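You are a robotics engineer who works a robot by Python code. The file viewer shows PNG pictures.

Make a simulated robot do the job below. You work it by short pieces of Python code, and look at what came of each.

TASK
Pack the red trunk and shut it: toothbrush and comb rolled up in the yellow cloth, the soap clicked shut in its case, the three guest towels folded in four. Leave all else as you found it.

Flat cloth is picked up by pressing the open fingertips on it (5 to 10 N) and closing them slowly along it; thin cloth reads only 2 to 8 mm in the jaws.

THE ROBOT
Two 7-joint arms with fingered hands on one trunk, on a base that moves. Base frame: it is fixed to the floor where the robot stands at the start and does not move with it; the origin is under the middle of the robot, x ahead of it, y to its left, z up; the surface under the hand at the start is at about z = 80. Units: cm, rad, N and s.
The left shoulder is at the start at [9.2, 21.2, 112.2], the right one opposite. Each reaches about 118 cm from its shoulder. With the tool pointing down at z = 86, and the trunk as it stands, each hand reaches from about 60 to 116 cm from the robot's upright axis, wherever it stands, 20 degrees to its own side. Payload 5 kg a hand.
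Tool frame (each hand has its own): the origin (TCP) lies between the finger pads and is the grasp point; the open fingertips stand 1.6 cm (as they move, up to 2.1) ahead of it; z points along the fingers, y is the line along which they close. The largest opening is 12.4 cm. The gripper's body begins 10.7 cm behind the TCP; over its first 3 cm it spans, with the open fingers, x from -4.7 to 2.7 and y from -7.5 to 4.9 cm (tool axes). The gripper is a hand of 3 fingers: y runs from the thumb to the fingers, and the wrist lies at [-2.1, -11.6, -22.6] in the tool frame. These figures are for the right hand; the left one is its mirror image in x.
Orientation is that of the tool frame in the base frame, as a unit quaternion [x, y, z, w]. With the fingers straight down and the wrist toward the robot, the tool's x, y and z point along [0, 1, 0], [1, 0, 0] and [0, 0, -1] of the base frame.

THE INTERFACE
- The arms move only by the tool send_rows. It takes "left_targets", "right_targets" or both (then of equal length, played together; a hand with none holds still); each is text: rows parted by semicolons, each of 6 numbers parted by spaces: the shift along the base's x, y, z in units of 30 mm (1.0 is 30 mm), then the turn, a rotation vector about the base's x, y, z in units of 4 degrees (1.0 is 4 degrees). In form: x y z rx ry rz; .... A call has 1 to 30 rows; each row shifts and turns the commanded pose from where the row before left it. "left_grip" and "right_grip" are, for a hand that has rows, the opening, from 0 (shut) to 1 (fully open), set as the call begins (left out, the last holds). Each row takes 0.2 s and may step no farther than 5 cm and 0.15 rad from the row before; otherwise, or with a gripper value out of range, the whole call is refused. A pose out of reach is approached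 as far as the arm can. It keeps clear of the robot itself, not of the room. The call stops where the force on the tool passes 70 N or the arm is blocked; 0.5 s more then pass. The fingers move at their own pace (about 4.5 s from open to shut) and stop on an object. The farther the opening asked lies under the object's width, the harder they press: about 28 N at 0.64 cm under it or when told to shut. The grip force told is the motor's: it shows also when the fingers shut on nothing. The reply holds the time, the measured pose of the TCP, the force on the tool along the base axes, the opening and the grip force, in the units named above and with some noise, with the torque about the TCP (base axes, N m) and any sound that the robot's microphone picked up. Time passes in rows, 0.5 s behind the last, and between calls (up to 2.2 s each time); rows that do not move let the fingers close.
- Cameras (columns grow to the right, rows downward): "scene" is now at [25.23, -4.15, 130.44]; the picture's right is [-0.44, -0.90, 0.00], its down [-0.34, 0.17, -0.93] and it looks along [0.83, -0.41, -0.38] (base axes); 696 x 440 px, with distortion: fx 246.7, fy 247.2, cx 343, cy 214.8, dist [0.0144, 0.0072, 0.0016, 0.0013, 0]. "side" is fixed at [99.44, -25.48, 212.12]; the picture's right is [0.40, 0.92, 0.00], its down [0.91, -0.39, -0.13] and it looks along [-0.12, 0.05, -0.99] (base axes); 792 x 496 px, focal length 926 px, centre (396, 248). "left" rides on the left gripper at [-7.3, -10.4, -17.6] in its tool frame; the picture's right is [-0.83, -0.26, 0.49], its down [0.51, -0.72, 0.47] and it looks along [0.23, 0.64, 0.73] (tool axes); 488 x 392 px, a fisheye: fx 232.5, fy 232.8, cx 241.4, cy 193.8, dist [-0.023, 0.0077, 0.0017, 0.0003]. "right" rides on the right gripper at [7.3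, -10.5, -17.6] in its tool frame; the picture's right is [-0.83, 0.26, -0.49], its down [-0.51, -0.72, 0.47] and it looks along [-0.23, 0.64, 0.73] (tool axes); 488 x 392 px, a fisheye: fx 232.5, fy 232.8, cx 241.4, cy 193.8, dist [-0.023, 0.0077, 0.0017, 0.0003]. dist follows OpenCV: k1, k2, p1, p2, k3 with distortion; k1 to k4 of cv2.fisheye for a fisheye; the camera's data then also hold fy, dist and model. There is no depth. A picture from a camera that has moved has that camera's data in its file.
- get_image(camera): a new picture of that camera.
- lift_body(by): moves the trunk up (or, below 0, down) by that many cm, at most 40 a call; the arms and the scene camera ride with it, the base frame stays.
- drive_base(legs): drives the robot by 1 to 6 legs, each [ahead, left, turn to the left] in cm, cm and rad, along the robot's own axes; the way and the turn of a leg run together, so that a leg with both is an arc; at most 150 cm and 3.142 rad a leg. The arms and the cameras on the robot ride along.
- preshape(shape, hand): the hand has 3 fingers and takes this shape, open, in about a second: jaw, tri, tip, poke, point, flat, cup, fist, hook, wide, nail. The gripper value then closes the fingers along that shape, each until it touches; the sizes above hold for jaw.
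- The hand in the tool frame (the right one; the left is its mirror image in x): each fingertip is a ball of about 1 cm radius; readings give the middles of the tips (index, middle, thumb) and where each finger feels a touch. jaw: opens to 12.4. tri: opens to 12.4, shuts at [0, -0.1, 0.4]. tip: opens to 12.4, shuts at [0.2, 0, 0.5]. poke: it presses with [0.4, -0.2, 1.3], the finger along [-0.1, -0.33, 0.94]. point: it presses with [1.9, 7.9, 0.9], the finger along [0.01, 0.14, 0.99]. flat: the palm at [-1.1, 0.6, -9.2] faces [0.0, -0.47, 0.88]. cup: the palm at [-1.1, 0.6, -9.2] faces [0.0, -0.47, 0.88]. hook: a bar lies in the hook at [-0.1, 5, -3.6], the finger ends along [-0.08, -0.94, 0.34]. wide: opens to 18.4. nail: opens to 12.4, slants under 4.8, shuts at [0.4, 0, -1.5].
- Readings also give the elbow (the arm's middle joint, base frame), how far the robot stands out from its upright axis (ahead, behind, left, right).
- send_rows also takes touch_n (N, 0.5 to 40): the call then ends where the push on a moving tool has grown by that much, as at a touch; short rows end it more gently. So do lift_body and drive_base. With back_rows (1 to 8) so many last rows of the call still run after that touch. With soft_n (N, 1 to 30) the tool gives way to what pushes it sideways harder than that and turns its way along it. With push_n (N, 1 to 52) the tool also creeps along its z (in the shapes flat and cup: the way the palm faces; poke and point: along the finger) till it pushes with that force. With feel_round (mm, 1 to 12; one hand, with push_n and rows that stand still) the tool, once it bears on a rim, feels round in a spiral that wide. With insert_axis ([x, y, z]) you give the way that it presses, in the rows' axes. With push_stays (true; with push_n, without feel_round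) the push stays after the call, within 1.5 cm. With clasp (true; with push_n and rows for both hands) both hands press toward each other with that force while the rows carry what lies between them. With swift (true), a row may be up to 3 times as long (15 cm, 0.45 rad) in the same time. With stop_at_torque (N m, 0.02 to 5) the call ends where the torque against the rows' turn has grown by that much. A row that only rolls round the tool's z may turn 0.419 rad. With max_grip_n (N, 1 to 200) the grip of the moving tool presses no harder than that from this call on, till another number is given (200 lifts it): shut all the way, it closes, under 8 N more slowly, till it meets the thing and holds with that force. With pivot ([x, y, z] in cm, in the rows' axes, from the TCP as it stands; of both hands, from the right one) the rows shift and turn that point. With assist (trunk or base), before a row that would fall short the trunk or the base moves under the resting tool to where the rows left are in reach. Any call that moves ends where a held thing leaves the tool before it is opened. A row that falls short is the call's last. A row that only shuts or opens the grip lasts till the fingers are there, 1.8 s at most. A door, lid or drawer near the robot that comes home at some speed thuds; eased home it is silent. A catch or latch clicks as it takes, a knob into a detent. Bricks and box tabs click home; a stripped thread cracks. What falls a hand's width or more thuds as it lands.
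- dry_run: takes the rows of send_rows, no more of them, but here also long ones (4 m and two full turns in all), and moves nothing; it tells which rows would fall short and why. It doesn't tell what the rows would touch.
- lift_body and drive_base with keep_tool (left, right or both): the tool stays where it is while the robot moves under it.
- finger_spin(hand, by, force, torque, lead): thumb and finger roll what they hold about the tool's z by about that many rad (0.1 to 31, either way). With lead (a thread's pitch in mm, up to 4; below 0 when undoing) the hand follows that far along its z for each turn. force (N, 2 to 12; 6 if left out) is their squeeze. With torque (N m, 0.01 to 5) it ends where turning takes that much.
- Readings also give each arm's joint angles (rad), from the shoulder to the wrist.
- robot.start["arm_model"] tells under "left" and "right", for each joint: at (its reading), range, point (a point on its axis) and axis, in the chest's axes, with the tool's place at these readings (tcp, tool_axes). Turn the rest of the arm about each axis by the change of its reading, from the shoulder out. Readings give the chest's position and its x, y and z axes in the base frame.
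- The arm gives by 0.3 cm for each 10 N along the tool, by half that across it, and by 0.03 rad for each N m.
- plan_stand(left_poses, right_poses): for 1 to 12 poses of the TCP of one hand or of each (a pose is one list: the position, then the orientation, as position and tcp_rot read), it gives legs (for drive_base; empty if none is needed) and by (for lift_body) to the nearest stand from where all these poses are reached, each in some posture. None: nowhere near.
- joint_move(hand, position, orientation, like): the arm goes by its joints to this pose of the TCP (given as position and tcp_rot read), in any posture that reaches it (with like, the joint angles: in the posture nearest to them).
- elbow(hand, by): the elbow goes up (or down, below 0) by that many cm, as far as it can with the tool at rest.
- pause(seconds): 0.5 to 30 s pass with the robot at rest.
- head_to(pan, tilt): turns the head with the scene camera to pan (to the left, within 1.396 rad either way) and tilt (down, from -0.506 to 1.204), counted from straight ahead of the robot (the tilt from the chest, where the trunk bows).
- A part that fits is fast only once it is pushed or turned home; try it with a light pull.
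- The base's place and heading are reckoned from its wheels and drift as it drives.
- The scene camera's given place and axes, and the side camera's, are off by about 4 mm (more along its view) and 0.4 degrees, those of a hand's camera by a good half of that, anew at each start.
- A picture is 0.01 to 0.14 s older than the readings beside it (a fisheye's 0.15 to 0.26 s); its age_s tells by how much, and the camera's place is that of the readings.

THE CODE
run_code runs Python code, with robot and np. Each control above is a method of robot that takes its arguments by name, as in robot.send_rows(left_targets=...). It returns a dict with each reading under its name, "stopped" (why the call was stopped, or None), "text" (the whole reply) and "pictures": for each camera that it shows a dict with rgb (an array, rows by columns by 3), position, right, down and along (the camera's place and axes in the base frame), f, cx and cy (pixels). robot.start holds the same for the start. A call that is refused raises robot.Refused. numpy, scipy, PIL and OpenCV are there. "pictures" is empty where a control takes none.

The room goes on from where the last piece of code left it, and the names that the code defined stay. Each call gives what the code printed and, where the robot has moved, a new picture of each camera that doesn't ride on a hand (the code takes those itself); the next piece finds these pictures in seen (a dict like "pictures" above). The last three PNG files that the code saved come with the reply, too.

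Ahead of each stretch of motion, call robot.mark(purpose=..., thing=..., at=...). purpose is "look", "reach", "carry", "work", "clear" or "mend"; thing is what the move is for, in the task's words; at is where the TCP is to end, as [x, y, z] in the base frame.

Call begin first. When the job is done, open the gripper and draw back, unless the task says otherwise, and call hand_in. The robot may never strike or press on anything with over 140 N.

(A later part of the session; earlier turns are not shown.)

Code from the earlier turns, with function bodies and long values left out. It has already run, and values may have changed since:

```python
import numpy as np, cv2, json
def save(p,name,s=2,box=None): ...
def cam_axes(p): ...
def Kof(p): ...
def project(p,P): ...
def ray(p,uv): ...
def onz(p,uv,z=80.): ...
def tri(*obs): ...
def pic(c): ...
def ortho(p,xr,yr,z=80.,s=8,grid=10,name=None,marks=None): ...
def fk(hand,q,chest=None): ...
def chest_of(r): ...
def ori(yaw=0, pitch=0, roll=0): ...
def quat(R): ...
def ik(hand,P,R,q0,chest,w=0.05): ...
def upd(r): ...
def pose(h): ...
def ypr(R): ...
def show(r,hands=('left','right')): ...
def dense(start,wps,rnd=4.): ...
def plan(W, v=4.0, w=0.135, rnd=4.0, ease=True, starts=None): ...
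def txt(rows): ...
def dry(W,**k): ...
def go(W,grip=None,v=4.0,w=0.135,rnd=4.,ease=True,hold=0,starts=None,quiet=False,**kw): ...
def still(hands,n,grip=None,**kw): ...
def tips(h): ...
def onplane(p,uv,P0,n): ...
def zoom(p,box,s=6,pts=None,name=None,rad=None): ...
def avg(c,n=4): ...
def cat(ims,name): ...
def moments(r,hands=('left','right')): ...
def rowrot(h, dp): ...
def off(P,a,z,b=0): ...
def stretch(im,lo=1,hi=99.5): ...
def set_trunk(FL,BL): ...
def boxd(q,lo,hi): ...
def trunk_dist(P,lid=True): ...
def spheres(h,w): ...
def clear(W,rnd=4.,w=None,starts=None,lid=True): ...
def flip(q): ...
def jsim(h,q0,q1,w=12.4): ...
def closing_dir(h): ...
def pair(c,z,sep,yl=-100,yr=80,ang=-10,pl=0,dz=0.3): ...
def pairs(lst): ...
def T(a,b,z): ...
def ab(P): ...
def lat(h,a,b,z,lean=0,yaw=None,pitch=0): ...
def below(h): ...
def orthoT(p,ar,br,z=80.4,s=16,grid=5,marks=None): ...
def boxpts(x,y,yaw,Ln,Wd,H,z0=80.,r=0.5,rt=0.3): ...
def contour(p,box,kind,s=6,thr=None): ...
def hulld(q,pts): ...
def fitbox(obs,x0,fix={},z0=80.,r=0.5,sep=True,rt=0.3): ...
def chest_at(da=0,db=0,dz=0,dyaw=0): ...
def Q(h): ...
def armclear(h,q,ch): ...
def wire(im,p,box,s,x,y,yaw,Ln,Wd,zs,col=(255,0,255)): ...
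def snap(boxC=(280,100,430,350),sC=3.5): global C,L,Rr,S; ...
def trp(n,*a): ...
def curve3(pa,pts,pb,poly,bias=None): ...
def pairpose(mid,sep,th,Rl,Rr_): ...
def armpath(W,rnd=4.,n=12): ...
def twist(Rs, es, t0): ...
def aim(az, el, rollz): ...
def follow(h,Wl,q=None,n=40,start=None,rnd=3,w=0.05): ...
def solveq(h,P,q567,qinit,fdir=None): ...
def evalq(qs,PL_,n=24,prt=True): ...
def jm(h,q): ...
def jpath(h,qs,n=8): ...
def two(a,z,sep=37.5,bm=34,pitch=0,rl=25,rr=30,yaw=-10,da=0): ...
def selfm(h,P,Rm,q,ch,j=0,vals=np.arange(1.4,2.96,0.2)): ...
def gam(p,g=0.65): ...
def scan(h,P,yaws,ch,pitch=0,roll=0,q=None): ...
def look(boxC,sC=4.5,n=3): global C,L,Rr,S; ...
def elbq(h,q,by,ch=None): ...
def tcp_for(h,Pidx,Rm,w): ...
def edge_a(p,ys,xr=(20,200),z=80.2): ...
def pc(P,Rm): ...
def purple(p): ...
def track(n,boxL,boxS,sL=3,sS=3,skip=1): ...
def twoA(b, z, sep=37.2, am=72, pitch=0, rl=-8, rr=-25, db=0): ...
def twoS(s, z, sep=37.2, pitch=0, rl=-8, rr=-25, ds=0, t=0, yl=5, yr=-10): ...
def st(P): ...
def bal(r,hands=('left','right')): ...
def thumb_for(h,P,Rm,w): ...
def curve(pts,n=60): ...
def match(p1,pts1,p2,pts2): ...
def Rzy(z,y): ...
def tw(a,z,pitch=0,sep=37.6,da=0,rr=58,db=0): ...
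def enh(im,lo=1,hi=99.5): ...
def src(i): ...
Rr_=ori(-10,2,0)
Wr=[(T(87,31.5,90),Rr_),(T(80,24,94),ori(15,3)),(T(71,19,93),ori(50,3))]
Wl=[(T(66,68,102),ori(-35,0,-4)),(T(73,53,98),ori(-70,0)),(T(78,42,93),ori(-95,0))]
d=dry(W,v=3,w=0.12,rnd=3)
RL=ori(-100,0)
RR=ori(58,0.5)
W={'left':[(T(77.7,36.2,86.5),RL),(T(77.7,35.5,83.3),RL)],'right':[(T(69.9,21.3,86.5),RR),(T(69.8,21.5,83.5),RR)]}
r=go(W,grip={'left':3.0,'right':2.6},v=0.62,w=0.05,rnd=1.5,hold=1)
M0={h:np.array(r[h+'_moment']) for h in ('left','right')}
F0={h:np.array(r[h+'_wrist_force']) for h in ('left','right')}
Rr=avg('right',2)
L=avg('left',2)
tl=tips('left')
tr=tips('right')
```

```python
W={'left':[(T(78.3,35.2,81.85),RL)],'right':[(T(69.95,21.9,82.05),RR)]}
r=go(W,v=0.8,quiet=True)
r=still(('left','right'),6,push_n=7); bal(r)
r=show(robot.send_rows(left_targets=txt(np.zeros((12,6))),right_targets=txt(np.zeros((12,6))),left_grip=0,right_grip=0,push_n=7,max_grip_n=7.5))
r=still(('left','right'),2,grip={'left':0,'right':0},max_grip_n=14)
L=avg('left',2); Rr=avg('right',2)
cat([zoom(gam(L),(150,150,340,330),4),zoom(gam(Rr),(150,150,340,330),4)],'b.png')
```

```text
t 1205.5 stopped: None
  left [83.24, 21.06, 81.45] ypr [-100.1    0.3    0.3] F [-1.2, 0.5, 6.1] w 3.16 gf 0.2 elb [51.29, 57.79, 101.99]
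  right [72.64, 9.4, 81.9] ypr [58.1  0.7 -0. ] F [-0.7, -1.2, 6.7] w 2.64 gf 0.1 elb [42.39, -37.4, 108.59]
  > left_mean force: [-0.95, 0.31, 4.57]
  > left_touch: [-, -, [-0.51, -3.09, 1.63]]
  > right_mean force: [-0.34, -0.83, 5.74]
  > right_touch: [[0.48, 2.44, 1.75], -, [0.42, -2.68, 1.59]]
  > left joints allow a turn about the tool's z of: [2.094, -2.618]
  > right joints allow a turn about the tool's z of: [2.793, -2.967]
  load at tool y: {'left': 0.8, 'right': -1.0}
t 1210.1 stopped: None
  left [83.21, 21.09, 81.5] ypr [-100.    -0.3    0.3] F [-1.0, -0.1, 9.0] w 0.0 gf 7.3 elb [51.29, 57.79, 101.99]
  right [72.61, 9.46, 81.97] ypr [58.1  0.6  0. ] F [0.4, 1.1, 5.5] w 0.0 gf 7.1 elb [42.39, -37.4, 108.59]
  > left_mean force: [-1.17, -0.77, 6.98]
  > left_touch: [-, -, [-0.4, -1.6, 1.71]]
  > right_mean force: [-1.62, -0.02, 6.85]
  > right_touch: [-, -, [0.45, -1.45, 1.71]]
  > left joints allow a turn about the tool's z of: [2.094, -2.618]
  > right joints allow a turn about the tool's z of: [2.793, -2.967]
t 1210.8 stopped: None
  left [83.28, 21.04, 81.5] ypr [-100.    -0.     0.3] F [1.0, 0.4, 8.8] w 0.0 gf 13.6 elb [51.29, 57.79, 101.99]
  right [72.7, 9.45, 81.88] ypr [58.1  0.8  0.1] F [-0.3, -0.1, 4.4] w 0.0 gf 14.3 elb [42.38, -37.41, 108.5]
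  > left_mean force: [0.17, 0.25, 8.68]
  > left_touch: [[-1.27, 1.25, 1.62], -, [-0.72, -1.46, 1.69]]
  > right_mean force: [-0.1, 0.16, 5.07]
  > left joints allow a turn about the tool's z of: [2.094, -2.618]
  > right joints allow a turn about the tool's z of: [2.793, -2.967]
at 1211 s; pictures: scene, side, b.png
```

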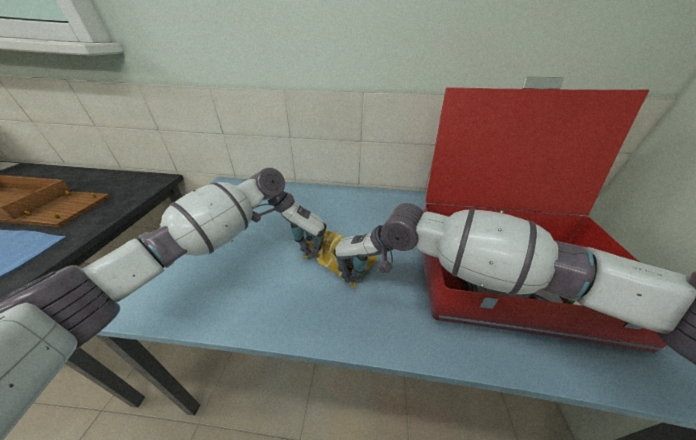

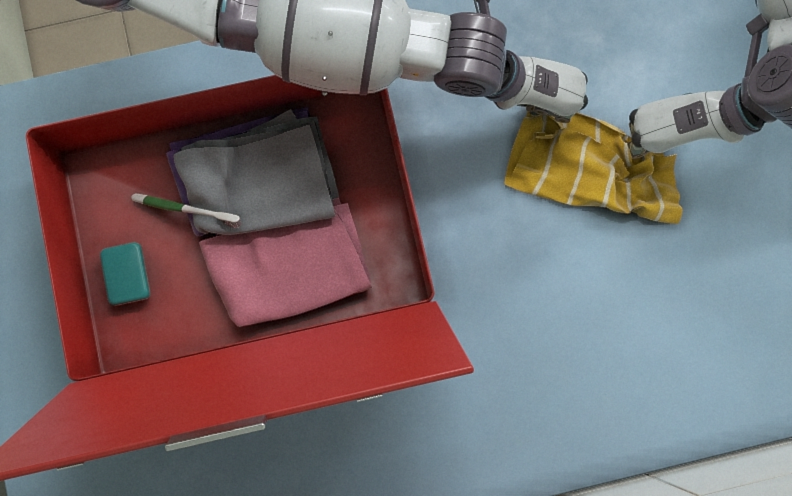

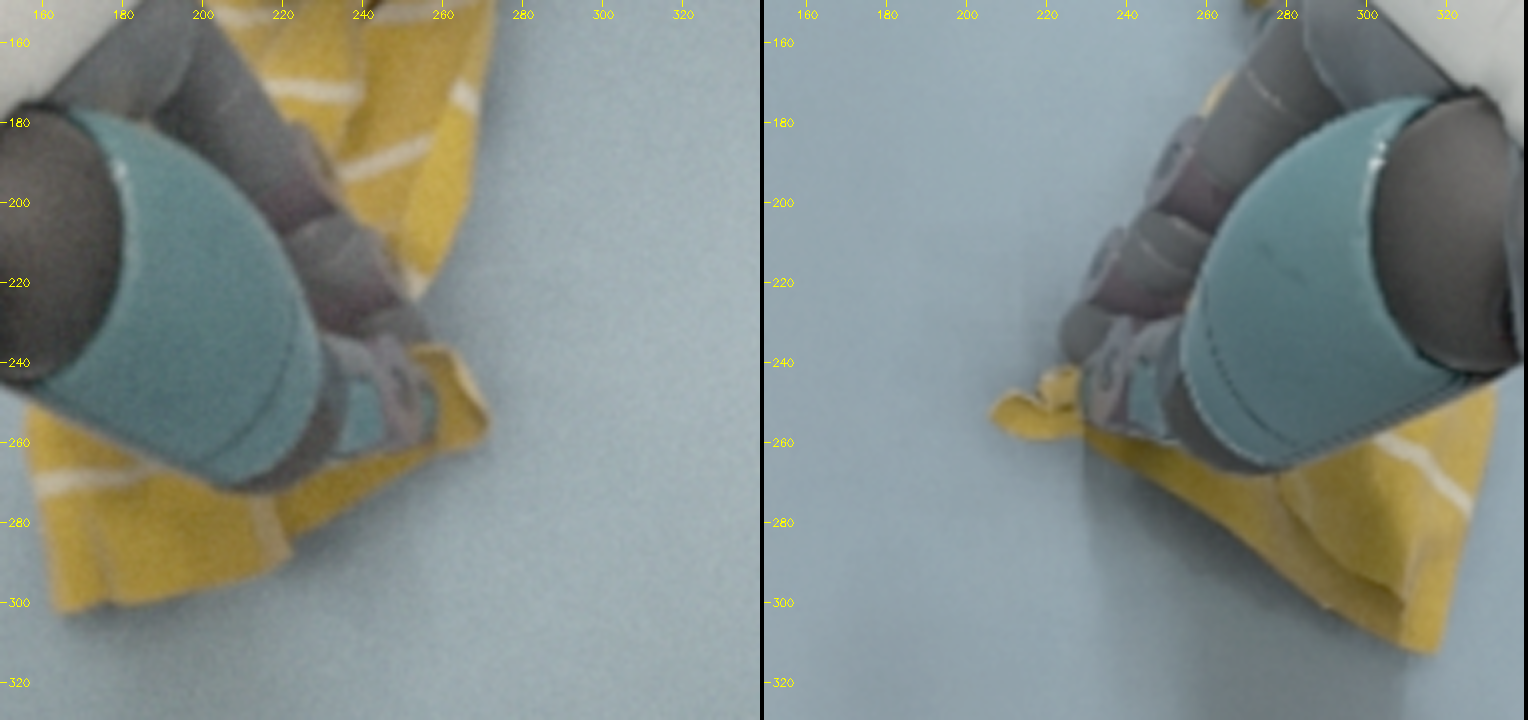

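```python
robot.mark(purpose='mend',thing='yellow cloth, lift and lay flat',at=T(77,20,98).tolist())
W={'left':[(T(78.3,35.6,86),RL),(T(79,37.5,92),RL),(T(79,38,98),RL)],'right':[(T(70.5,21.5,86.3),ori(60,0)),(T(74,20,92.3),ori(70,0)),(T(78,19.6,98.3),ori(78,0))]}
print(clear(W,w=0),armpath(W))
r=go(W,v=1.4,w=0.07,rnd=2,hold=1)
Rr=avg('right',2); S=avg('side',3); C=avg('scene',4); L=avg('left',2)
cat([zoom(gam(L),(130,150,400,392),3),zoom(gam(Rr),(90,150,360,392),3)],'b.png')
cat([zoom(gam(S),(480,80,720,260),3.5),zoom(gam(C),(280,170,400,300),6)],'c.png')
```

```text
{'left': (2.4, 9, 0.0), 'right': (2.7, 9, 0.0)} {'left': (15.4, np.float64(0.0), 0.0, [53.0, 59.0, 109.0], [1.6, 0.7, -0.9, 1.4, 1.7, -1.5, -1.0]), 'right': (5.6, np.float64(0.0), 0.0, [47.0, -35.0, 116.0], [1.9, 0.6, -1.3, 1.5, 1.8, -1.2, -0.6])}
t 1214.7 stopped: None
  left [84.37, 23.78, 97.56] ypr [-100.     0.    -0.3] F [-0.6, 0.0, 0.2] w 0.0 gf 14.4 elb [53.49, 59.21, 108.69]
  right [80.22, 5.67, 97.94] ypr [78.1 -0.6 -0.1] F [-0.2, 0.1, -0.9] w 0.0 gf 3.2 elb [46.61, -34.8, 115.8]
  > left joints allow a turn about the tool's z of: [2.094, -4.014]
  > right joints allow a turn about the tool's z of: [3.491, -2.443]
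at 1216 s; pictures: scene, side, b.png, c.png
```

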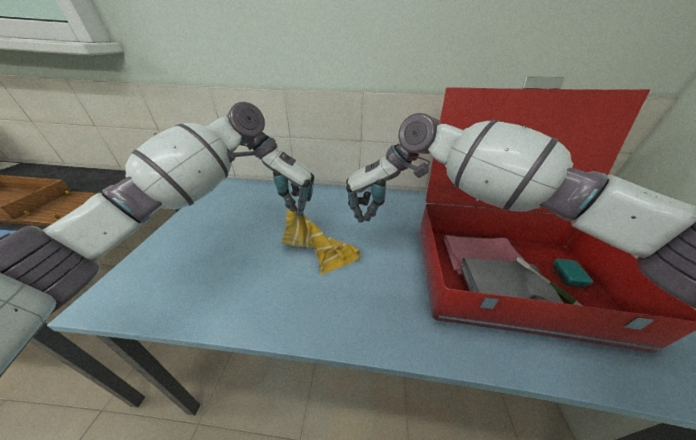

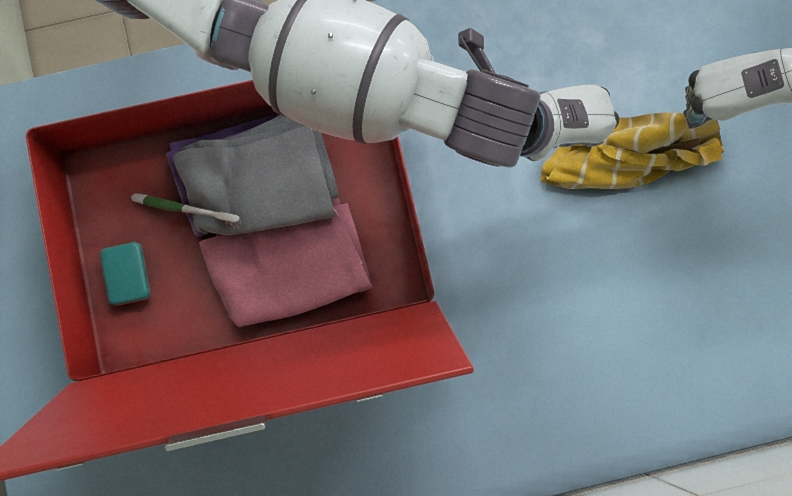

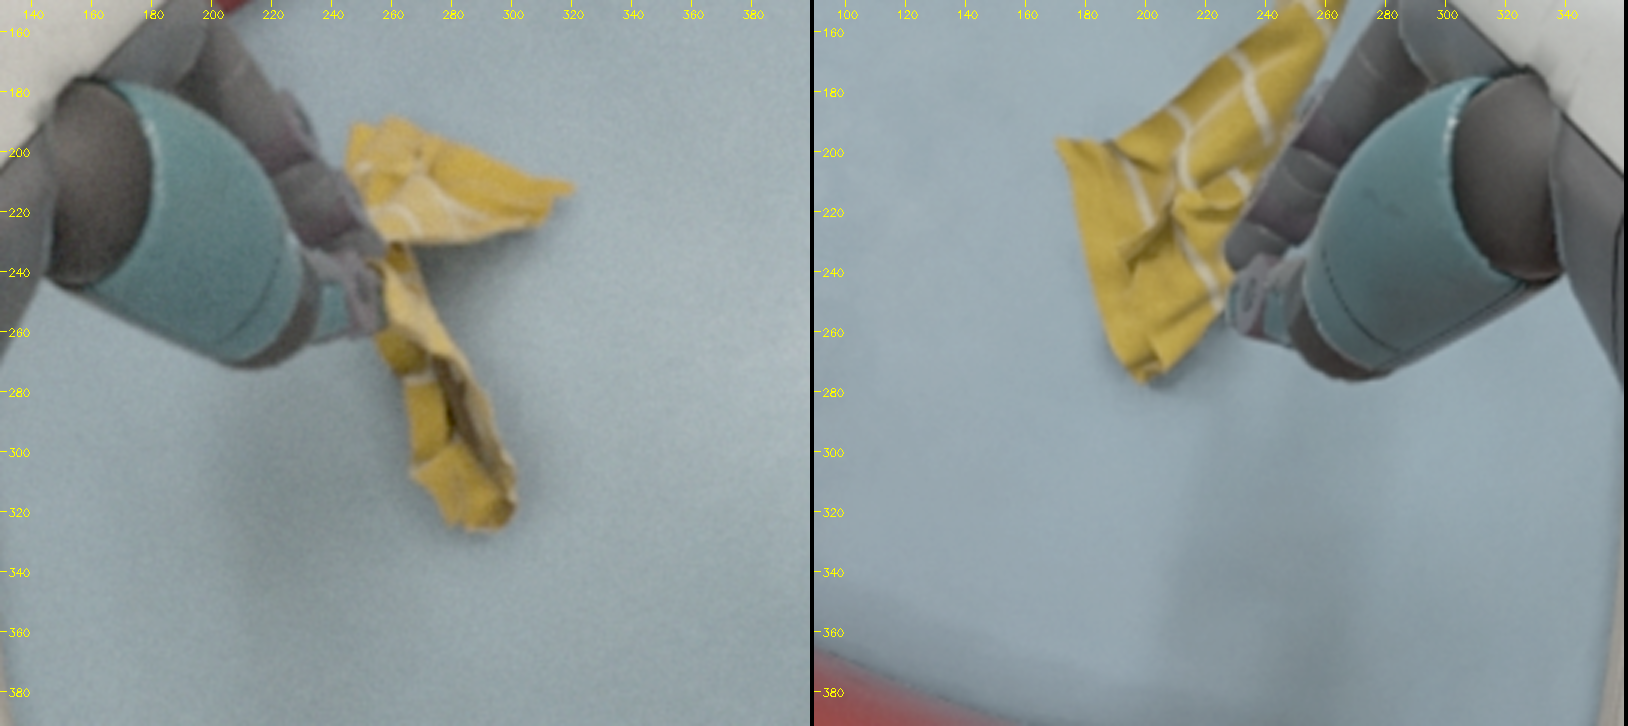

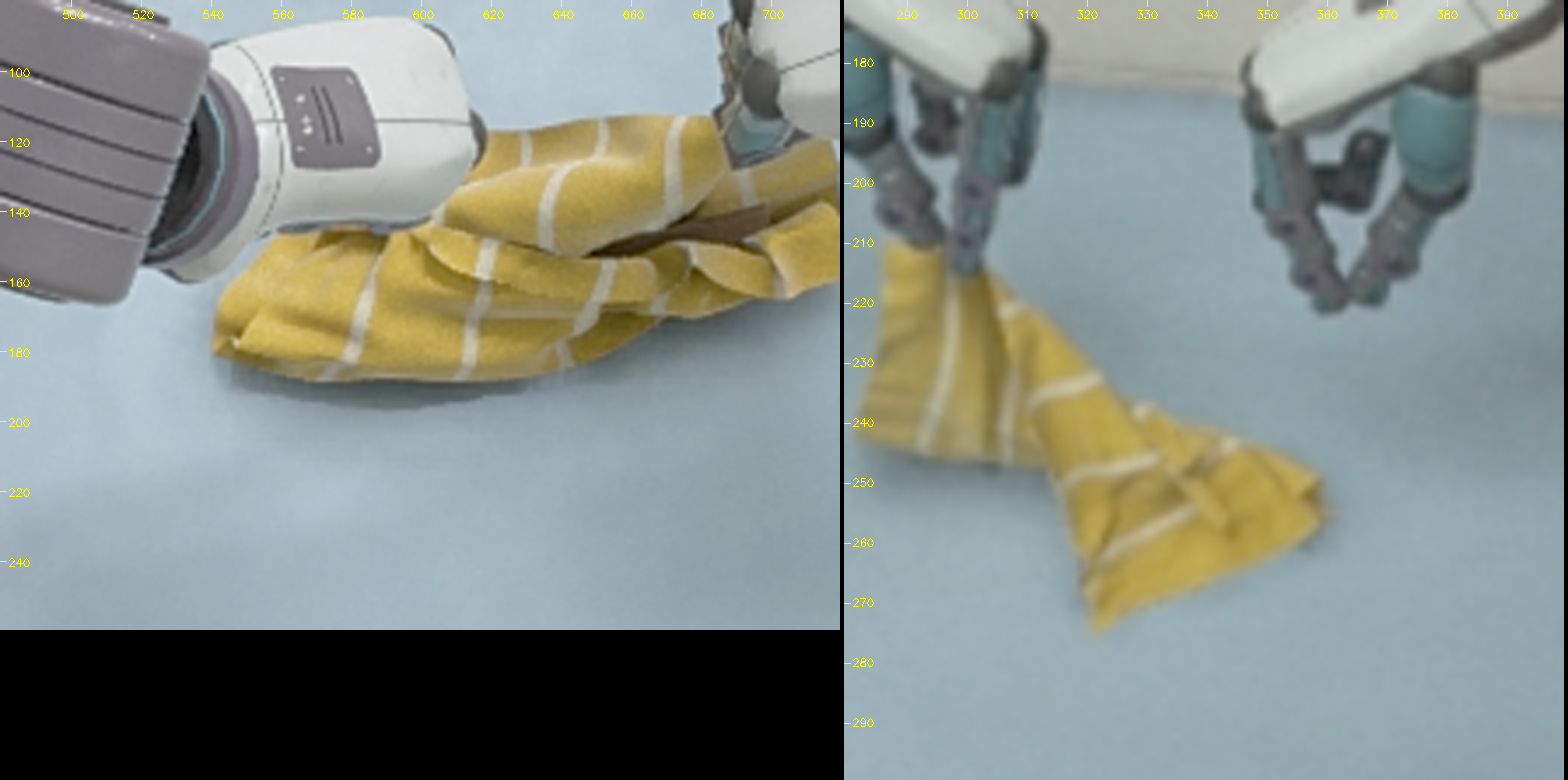

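```python
Rr=avg('right',4); C=avg('scene',6); L=avg('left',4); S=avg('side',4)
trp('K3',(Rr,(170.5,195.5)),(C,(321,275)),(L,(321,212)))
trp('fold -b',(Rr,(199,277)),(C,(360,255)),(S,(541,180)))
trp('K4 tab',(Rr,(195,240.5)),(C,(343.5,257.5)))
trp('comb end',(L,(292,305)),(S,(699,139)))
cat([enh(orthoT(Rr,(64,90),(14,42),z=80.4,s=30)),enh(orthoT(C,(64,90),(14,42),z=80.4,s=30))],'b.png')
cat([enh(zoom(gam(L),(235,175,335,335),5)),enh(zoom(gam(S),(530,100,730,200),5.5))],'c.png')
```

```text
K3 [70.4 30.7] 80.6 [0.29 0.12 0.29]
fold -b [80.5 19.6] 79.8 [0.63 0.22 0.67]
K4 tab [76.9 24.7] 82.1 [0.03 0.03]
comb end [80.7 42.5] 81.4 [0.15 0.15]
at 1219 s; pictures: b.png, c.png
```

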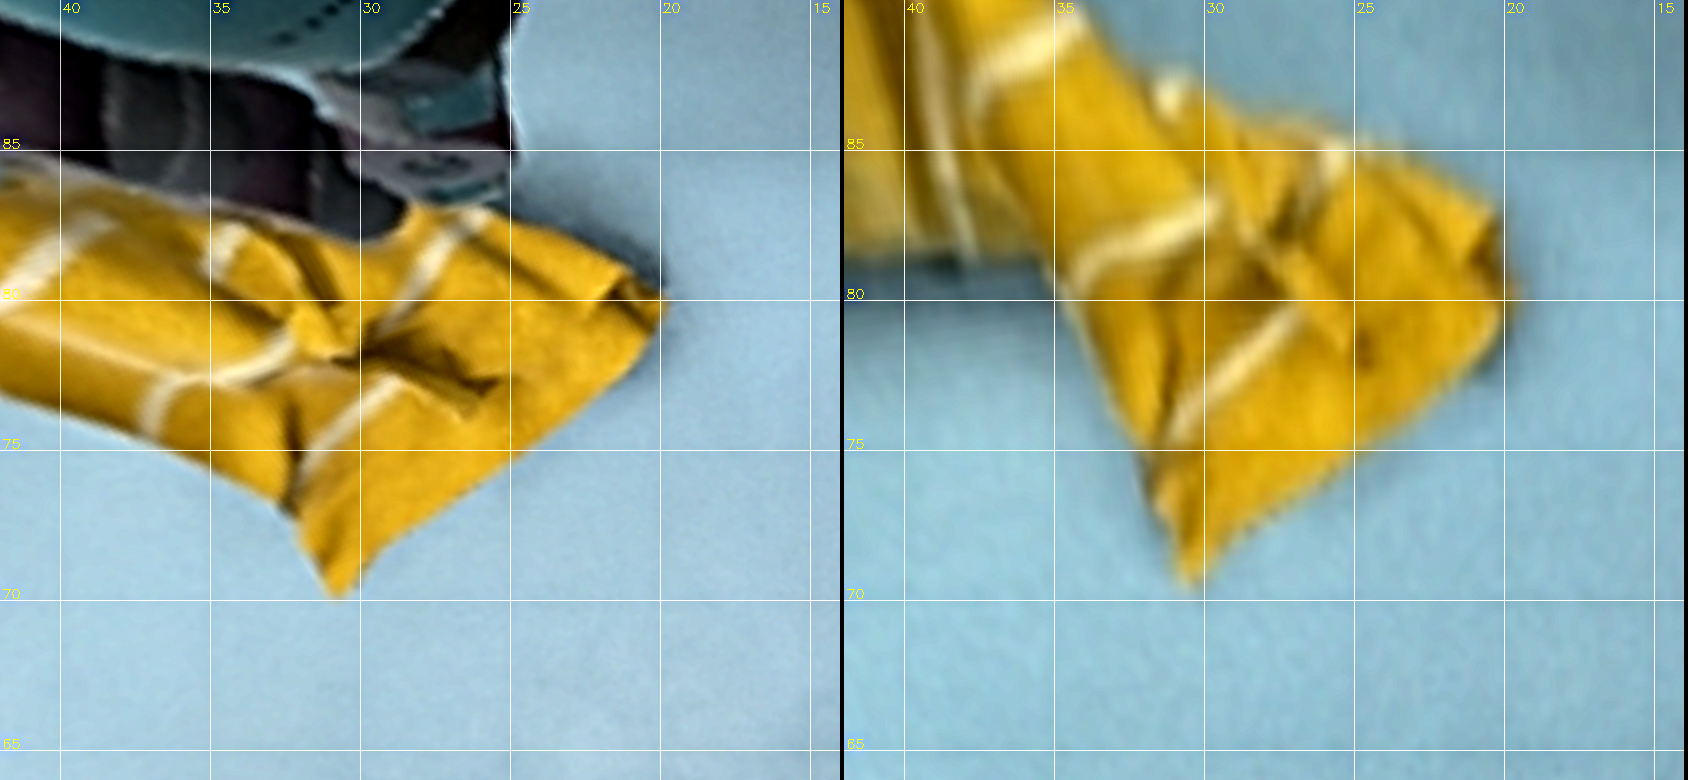

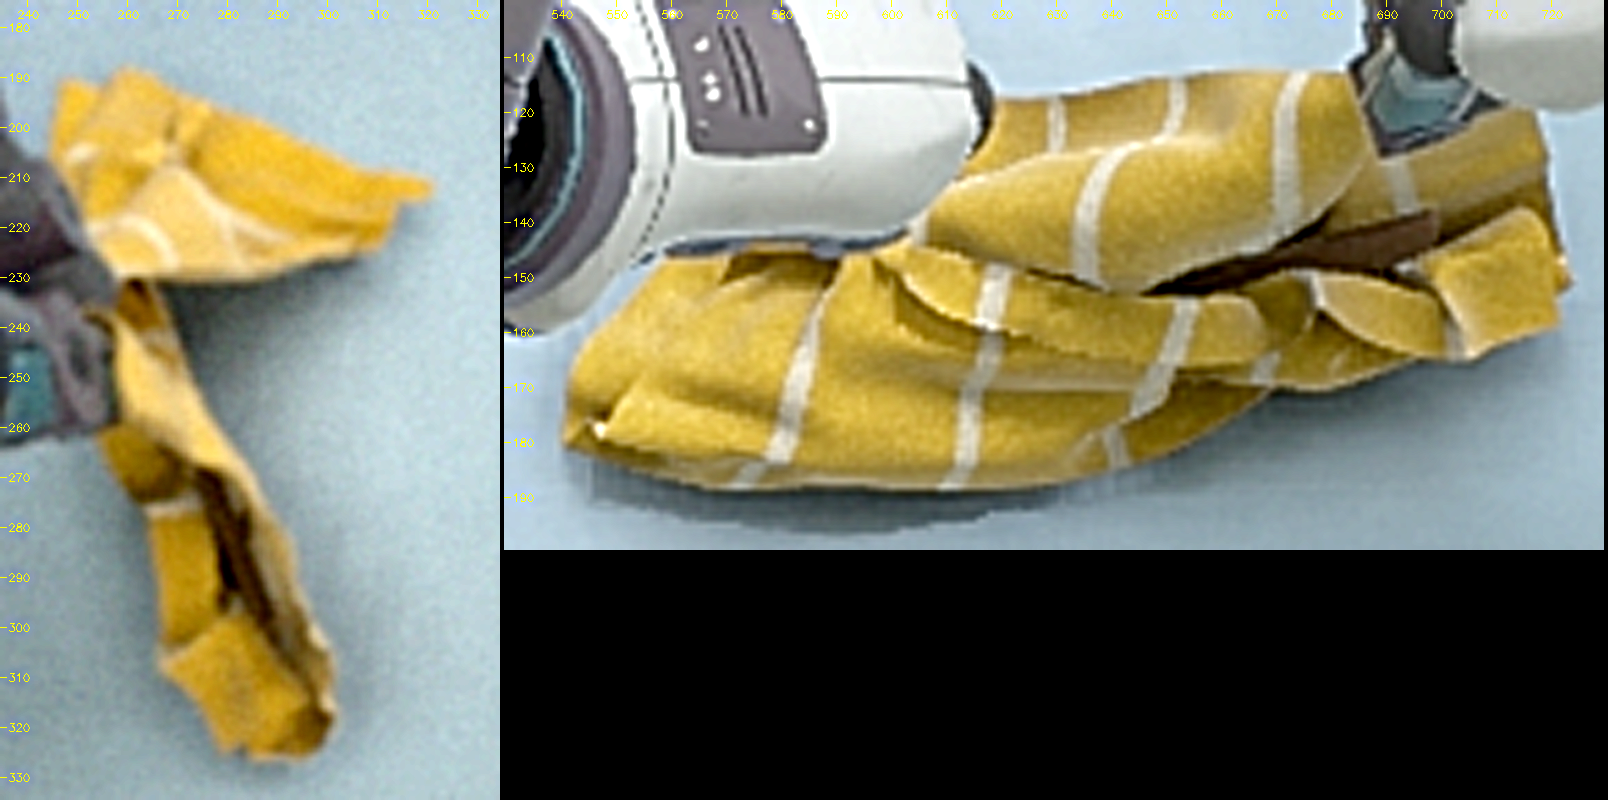

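```python
RR=ori(42,0.5)
W={'left':[(T(80,42,94),ori(-105,0)),(T(81,46.5,88),ori(-110,0))],'right':[(T(75,24,94),ori(60,0)),(T(74.2,30,86),RR)]}
print(clear(W,w=3),armpath(W)); print(follow('right',W['right'],n=3).round(1))
robot.mark(purpose='mend',thing='yellow cloth corner',at=T(74.2,30,82).tolist())
r=go(W,grip={'right':2.6},v=1.6,w=0.08,rnd=2,hold=1)
Rr=avg('right',3); L=avg('left',2); C=avg('scene',4); S=avg('side',3)
tr=tips('right'); print([(ab(x),x[2].round(1)) for x in tr])
cat([enh(orthoT(Rr,(64,90),(16,48),z=80.4,s=28,marks=[ab(tr[0]),ab(tr[2])])),enh(orthoT(L,(64,90),(16,48),z=80.4,s=28,marks=[ab(tr[0]),ab(tr[2])]))],'b.png')
```

```text
{'left': (8.9, 9, 2.0), 'right': (6.9, 9, 2.0)} {'left': (20.1, np.float64(2.0), 0.0, [53.0, 59.0, 107.0], [1.6, 0.7, -0.9, 1.2, 1.8, -1.6, -1.4]), 'right': (9.5, np.float64(2.0), 0.0, [48.0, -31.0, 110.0], [1.8, 0.5, -1.5, 1.7, 1.0, -1.0, 0.5])}
[[  0.    1.9   0.6  -1.3   1.5   1.8  -1.2  -0.6   0.   46.7 -34.7 115.8]
 [  1.    1.8   0.6  -1.4   1.7   1.4  -1.   -0.1   0.   46.2 -34.7 113.5]
 [  2.    1.7   0.5  -1.4   1.7   1.   -1.    0.4   0.   47.3 -30.2 107.4]]
t 1222.4 stopped: None
  left [87.82, 31.75, 88.0] ypr [-109.9   -0.4   -0.2] F [-1.0, 0.0, 0.2] w 0.0 gf 13.7 elb [52.99, 58.6, 106.71]
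  right [78.36, 16.65, 86.0] ypr [41.5  0.9 -0.2] F [-0.3, 0.0, -0.8] w 2.61 gf 0.2 elb [47.99, -30.7, 110.5]
  > left joints allow a turn about the tool's z of: [1.745, -4.014]
  > right joints allow a turn about the tool's z of: [2.618, -3.142]
[(array([75.6, 32. ]), np.float64(85.4)), (array([75. , 28.8]), np.float64(91.7)), (array([72.8, 28.1]), np.float64(85.5))]
at 1223 s; pictures: scene, side, b.png
```

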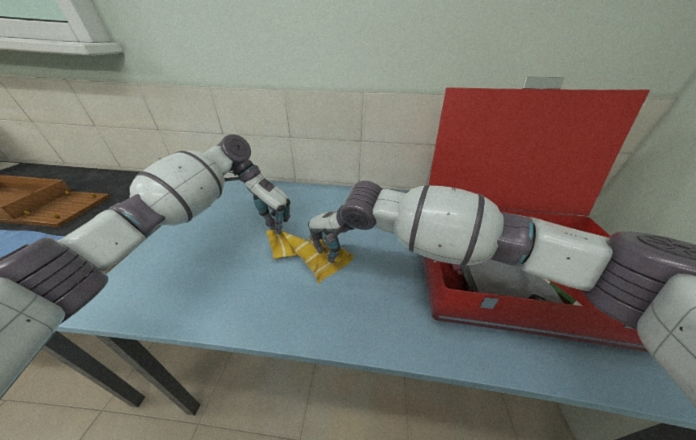

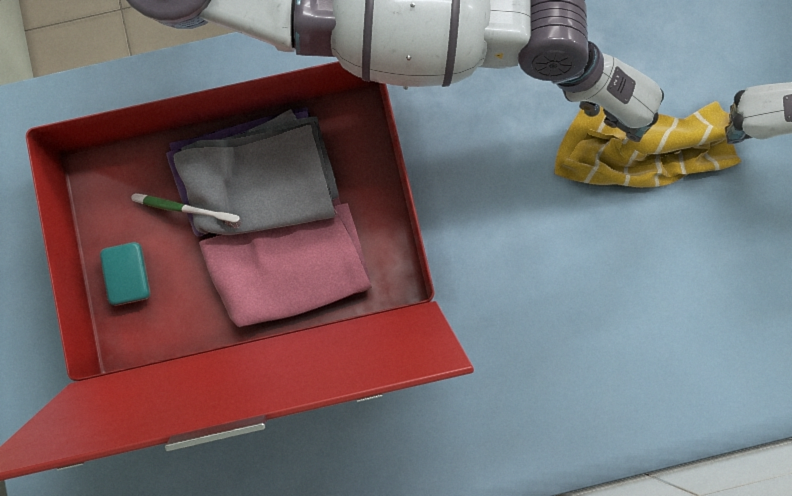

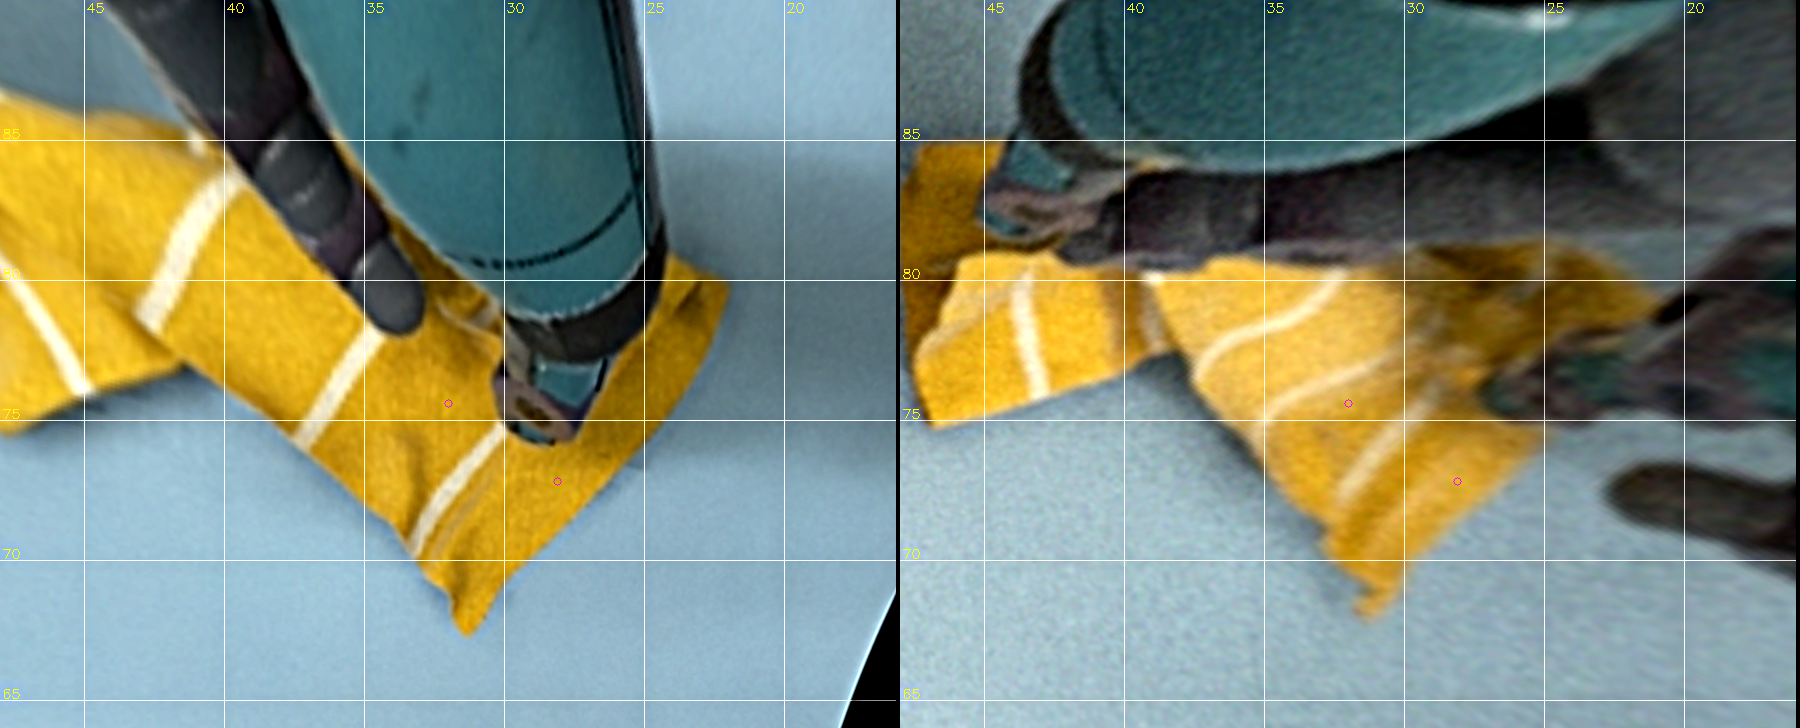

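```python
RR=ori(41,0.9)
r=go({'right':[(T(71.5,31.7,83.6),RR),(T(71.5,31.7,82.05),RR)]},v=0.9,rnd=0.8,quiet=True)
M0['right']=np.array(r['right_moment']); F0['right']=np.array(r['right_wrist_force'])
r=still(('right',),6,push_n=8); bal(r,('right',))
cd=RR[:,1].copy(); cd[2]=0; cd/=np.linalg.norm(cd)
rr=np.zeros((11,6)); rr[:5,:3]=cd*1.0/5/3
r=show(robot.send_rows(right_targets=txt(rr),right_grip=0,push_n=8,max_grip_n=7.5),('right',))
r=still(('right',),3,grip={'right':0},max_grip_n=20)
p,_=pose('right')
r=go({'right':[(p+[0,0,3],None)]},v=0.9,hold=1)
Rr=avg('right',2); L=avg('left',2)
cat([zoom(gam(Rr),(130,150,340,330),4),zoom(gam(L),(200,130,400,310),4)],'b.png')
```

```text
t 1229.5 stopped: None
  right [75.81, 18.82, 81.84] ypr [41.1  0.8  0.2] F [-1.4, -1.3, 6.7] w 2.55 gf 5.1 elb [47.71, -29.58, 107.71]
  > left_mean force: [-0.78, 0.01, 0.34]
  > right_mean force: [-0.64, -0.81, 7.07]
  > right_touch: [-, -, [0.53, -2.27, 1.59]]
  > right joints allow a turn about the tool's z of: [2.618, -3.316]
  load at tool y: {'right': -1.8}
t 1232.2 stopped: None
  right [76.58, 19.47, 81.8] ypr [41.1  1.   0.2] F [-1.1, -0.7, 7.0] w 0.78 gf 6.9 elb [48.1, -28.89, 107.59]
  > left_mean force: [-0.89, -0.02, 0.22]
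  > right_mean force: [-1.63, -1.24, 8.15]
  > right_touch: [[0.81, 1.13, 1.66], -, [0.5, -1.42, 1.5]]
  > right joints allow a turn about the tool's z of: [2.618, -2.793]
t 1233.3 stopped: None
  right [76.59, 19.47, 81.79] ypr [41.1  1.   0.2] F [-2.2, 0.7, 6.8] w 0.55 gf 20.1 elb [48.11, -28.99, 107.5]
  > left_mean force: [-0.85, 0.03, 0.25]
  > right_mean force: [-1.12, -0.78, 7.2]
  > right_touch: [[0.89, 0.96, 1.61], -, [0.52, -1.34, 1.54]]
  > right joints allow a turn about the tool's z of: [2.618, -2.793]
t 1234.7 stopped: None
  right [76.68, 19.52, 84.34] ypr [41.1  1.1  0.1] F [0.0, 0.1, -1.0] w 0.52 gf 20.2 elb [48.4, -29.1, 108.71]
  > right joints allow a turn about the tool's z of: [2.618, -3.316]
at 1235 s; pictures: scene, side, b.png
```

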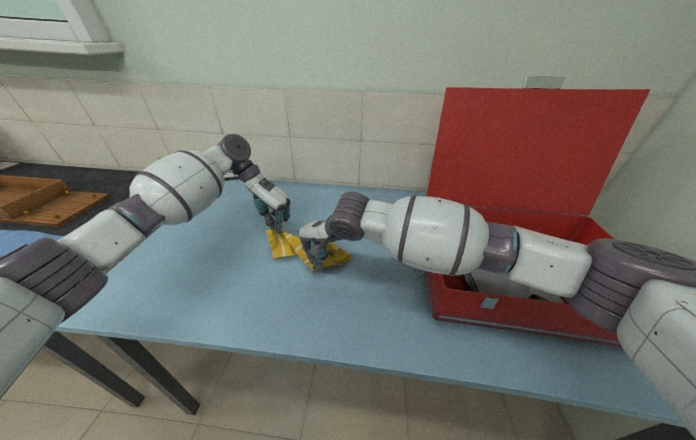

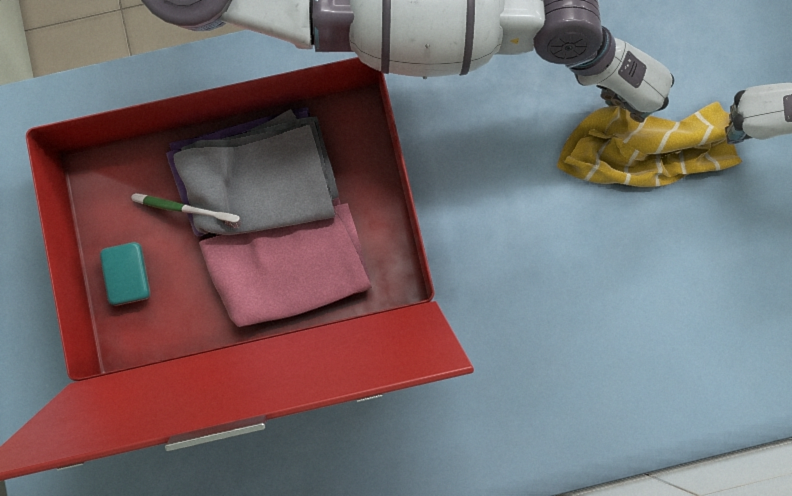

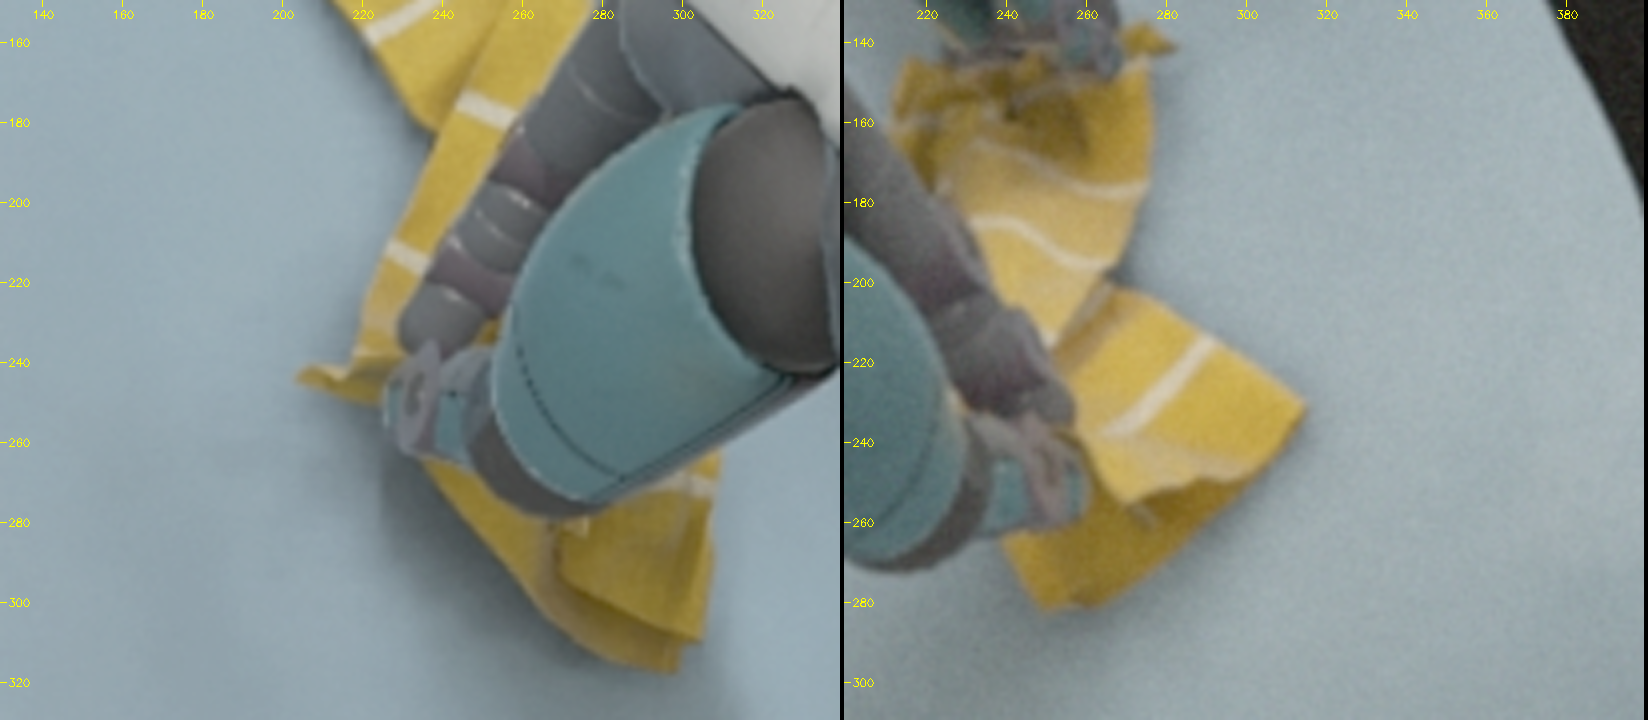

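```python
robot.mark(purpose='mend',thing='yellow cloth, lift and lay flat',at=T(80,26,106).tolist())
W={'left':[(T(81,45.5,93),ori(-108,0)),(T(80.5,44.2,100),ori(-102,0)),(T(80,44,106),ori(-100,0))],'right':[(T(75.5,29.3,91),ori(55,0)),(T(79,26.6,100),ori(72,0)),(T(80,26,106.3),ori(80,0))]}
print(clear(W,w=0),armpath(W)); print(follow('left',W['left'],n=3).round(1))
r=go(W,v=1.3,w=0.07,rnd=2,hold=2)
Rr=avg('right',2); S=avg('side',3); C=avg('scene',4); L=avg('left',2)
cat([zoom(gam(L),(130,150,400,392),3),zoom(gam(Rr),(90,150,360,392),3)],'b.png')
cat([zoom(gam(S),(540,60,780,240),3.5),zoom(gam(C),(250,150,370,290),6)],'c.png')
```

```text
{'left': (9.0, 9, 0.0), 'right': (5.2, 9, 0.0)} {'left': (20.1, np.float64(0.0), 0.0, [54.0, 60.0, 113.0], [1.7, 0.7, -0.9, 1.3, 1.8, -1.7, -1.0]), 'right': (8.1, np.float64(0.0), 0.0, [51.0, -29.0, 119.0], [2.0, 0.4, -1.3, 1.4, 1.8, -1.3, -0.6])}
[[  0.    1.6   0.7  -0.9   1.2   1.7  -1.6  -1.4   0.   53.   58.7 106.7]
 [  1.5   1.6   0.7  -0.9   1.3   1.8  -1.6  -1.2   0.   53.5  59.7 109.5]
 [  3.    1.7   0.7  -0.9   1.3   1.8  -1.7  -1.    0.   54.1  60.3 113.1]]
t 1240.6 stopped: None
  left [86.44, 29.47, 105.99] ypr [-100.1    0.3    0.3] F [-0.7, 0.5, 0.0] w 0.0 gf 13.6 elb [54.0, 60.29, 112.71]
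  right [83.2, 11.68, 106.31] ypr [80.2 -0.6 -0. ] F [0.1, 0.3, -1.2] w 0.49 gf 20.6 elb [50.99, -28.59, 119.6]
  > left_mean force: [-0.89, 0.49, 0.17]
  > right_mean force: [-0.16, 0.05, -1.12]
  > left joints allow a turn about the tool's z of: [1.92, -4.189]
  > right joints allow a turn about the tool's z of: [3.84, -2.094]
at 1242 s; pictures: scene, side, b.png, c.png
```

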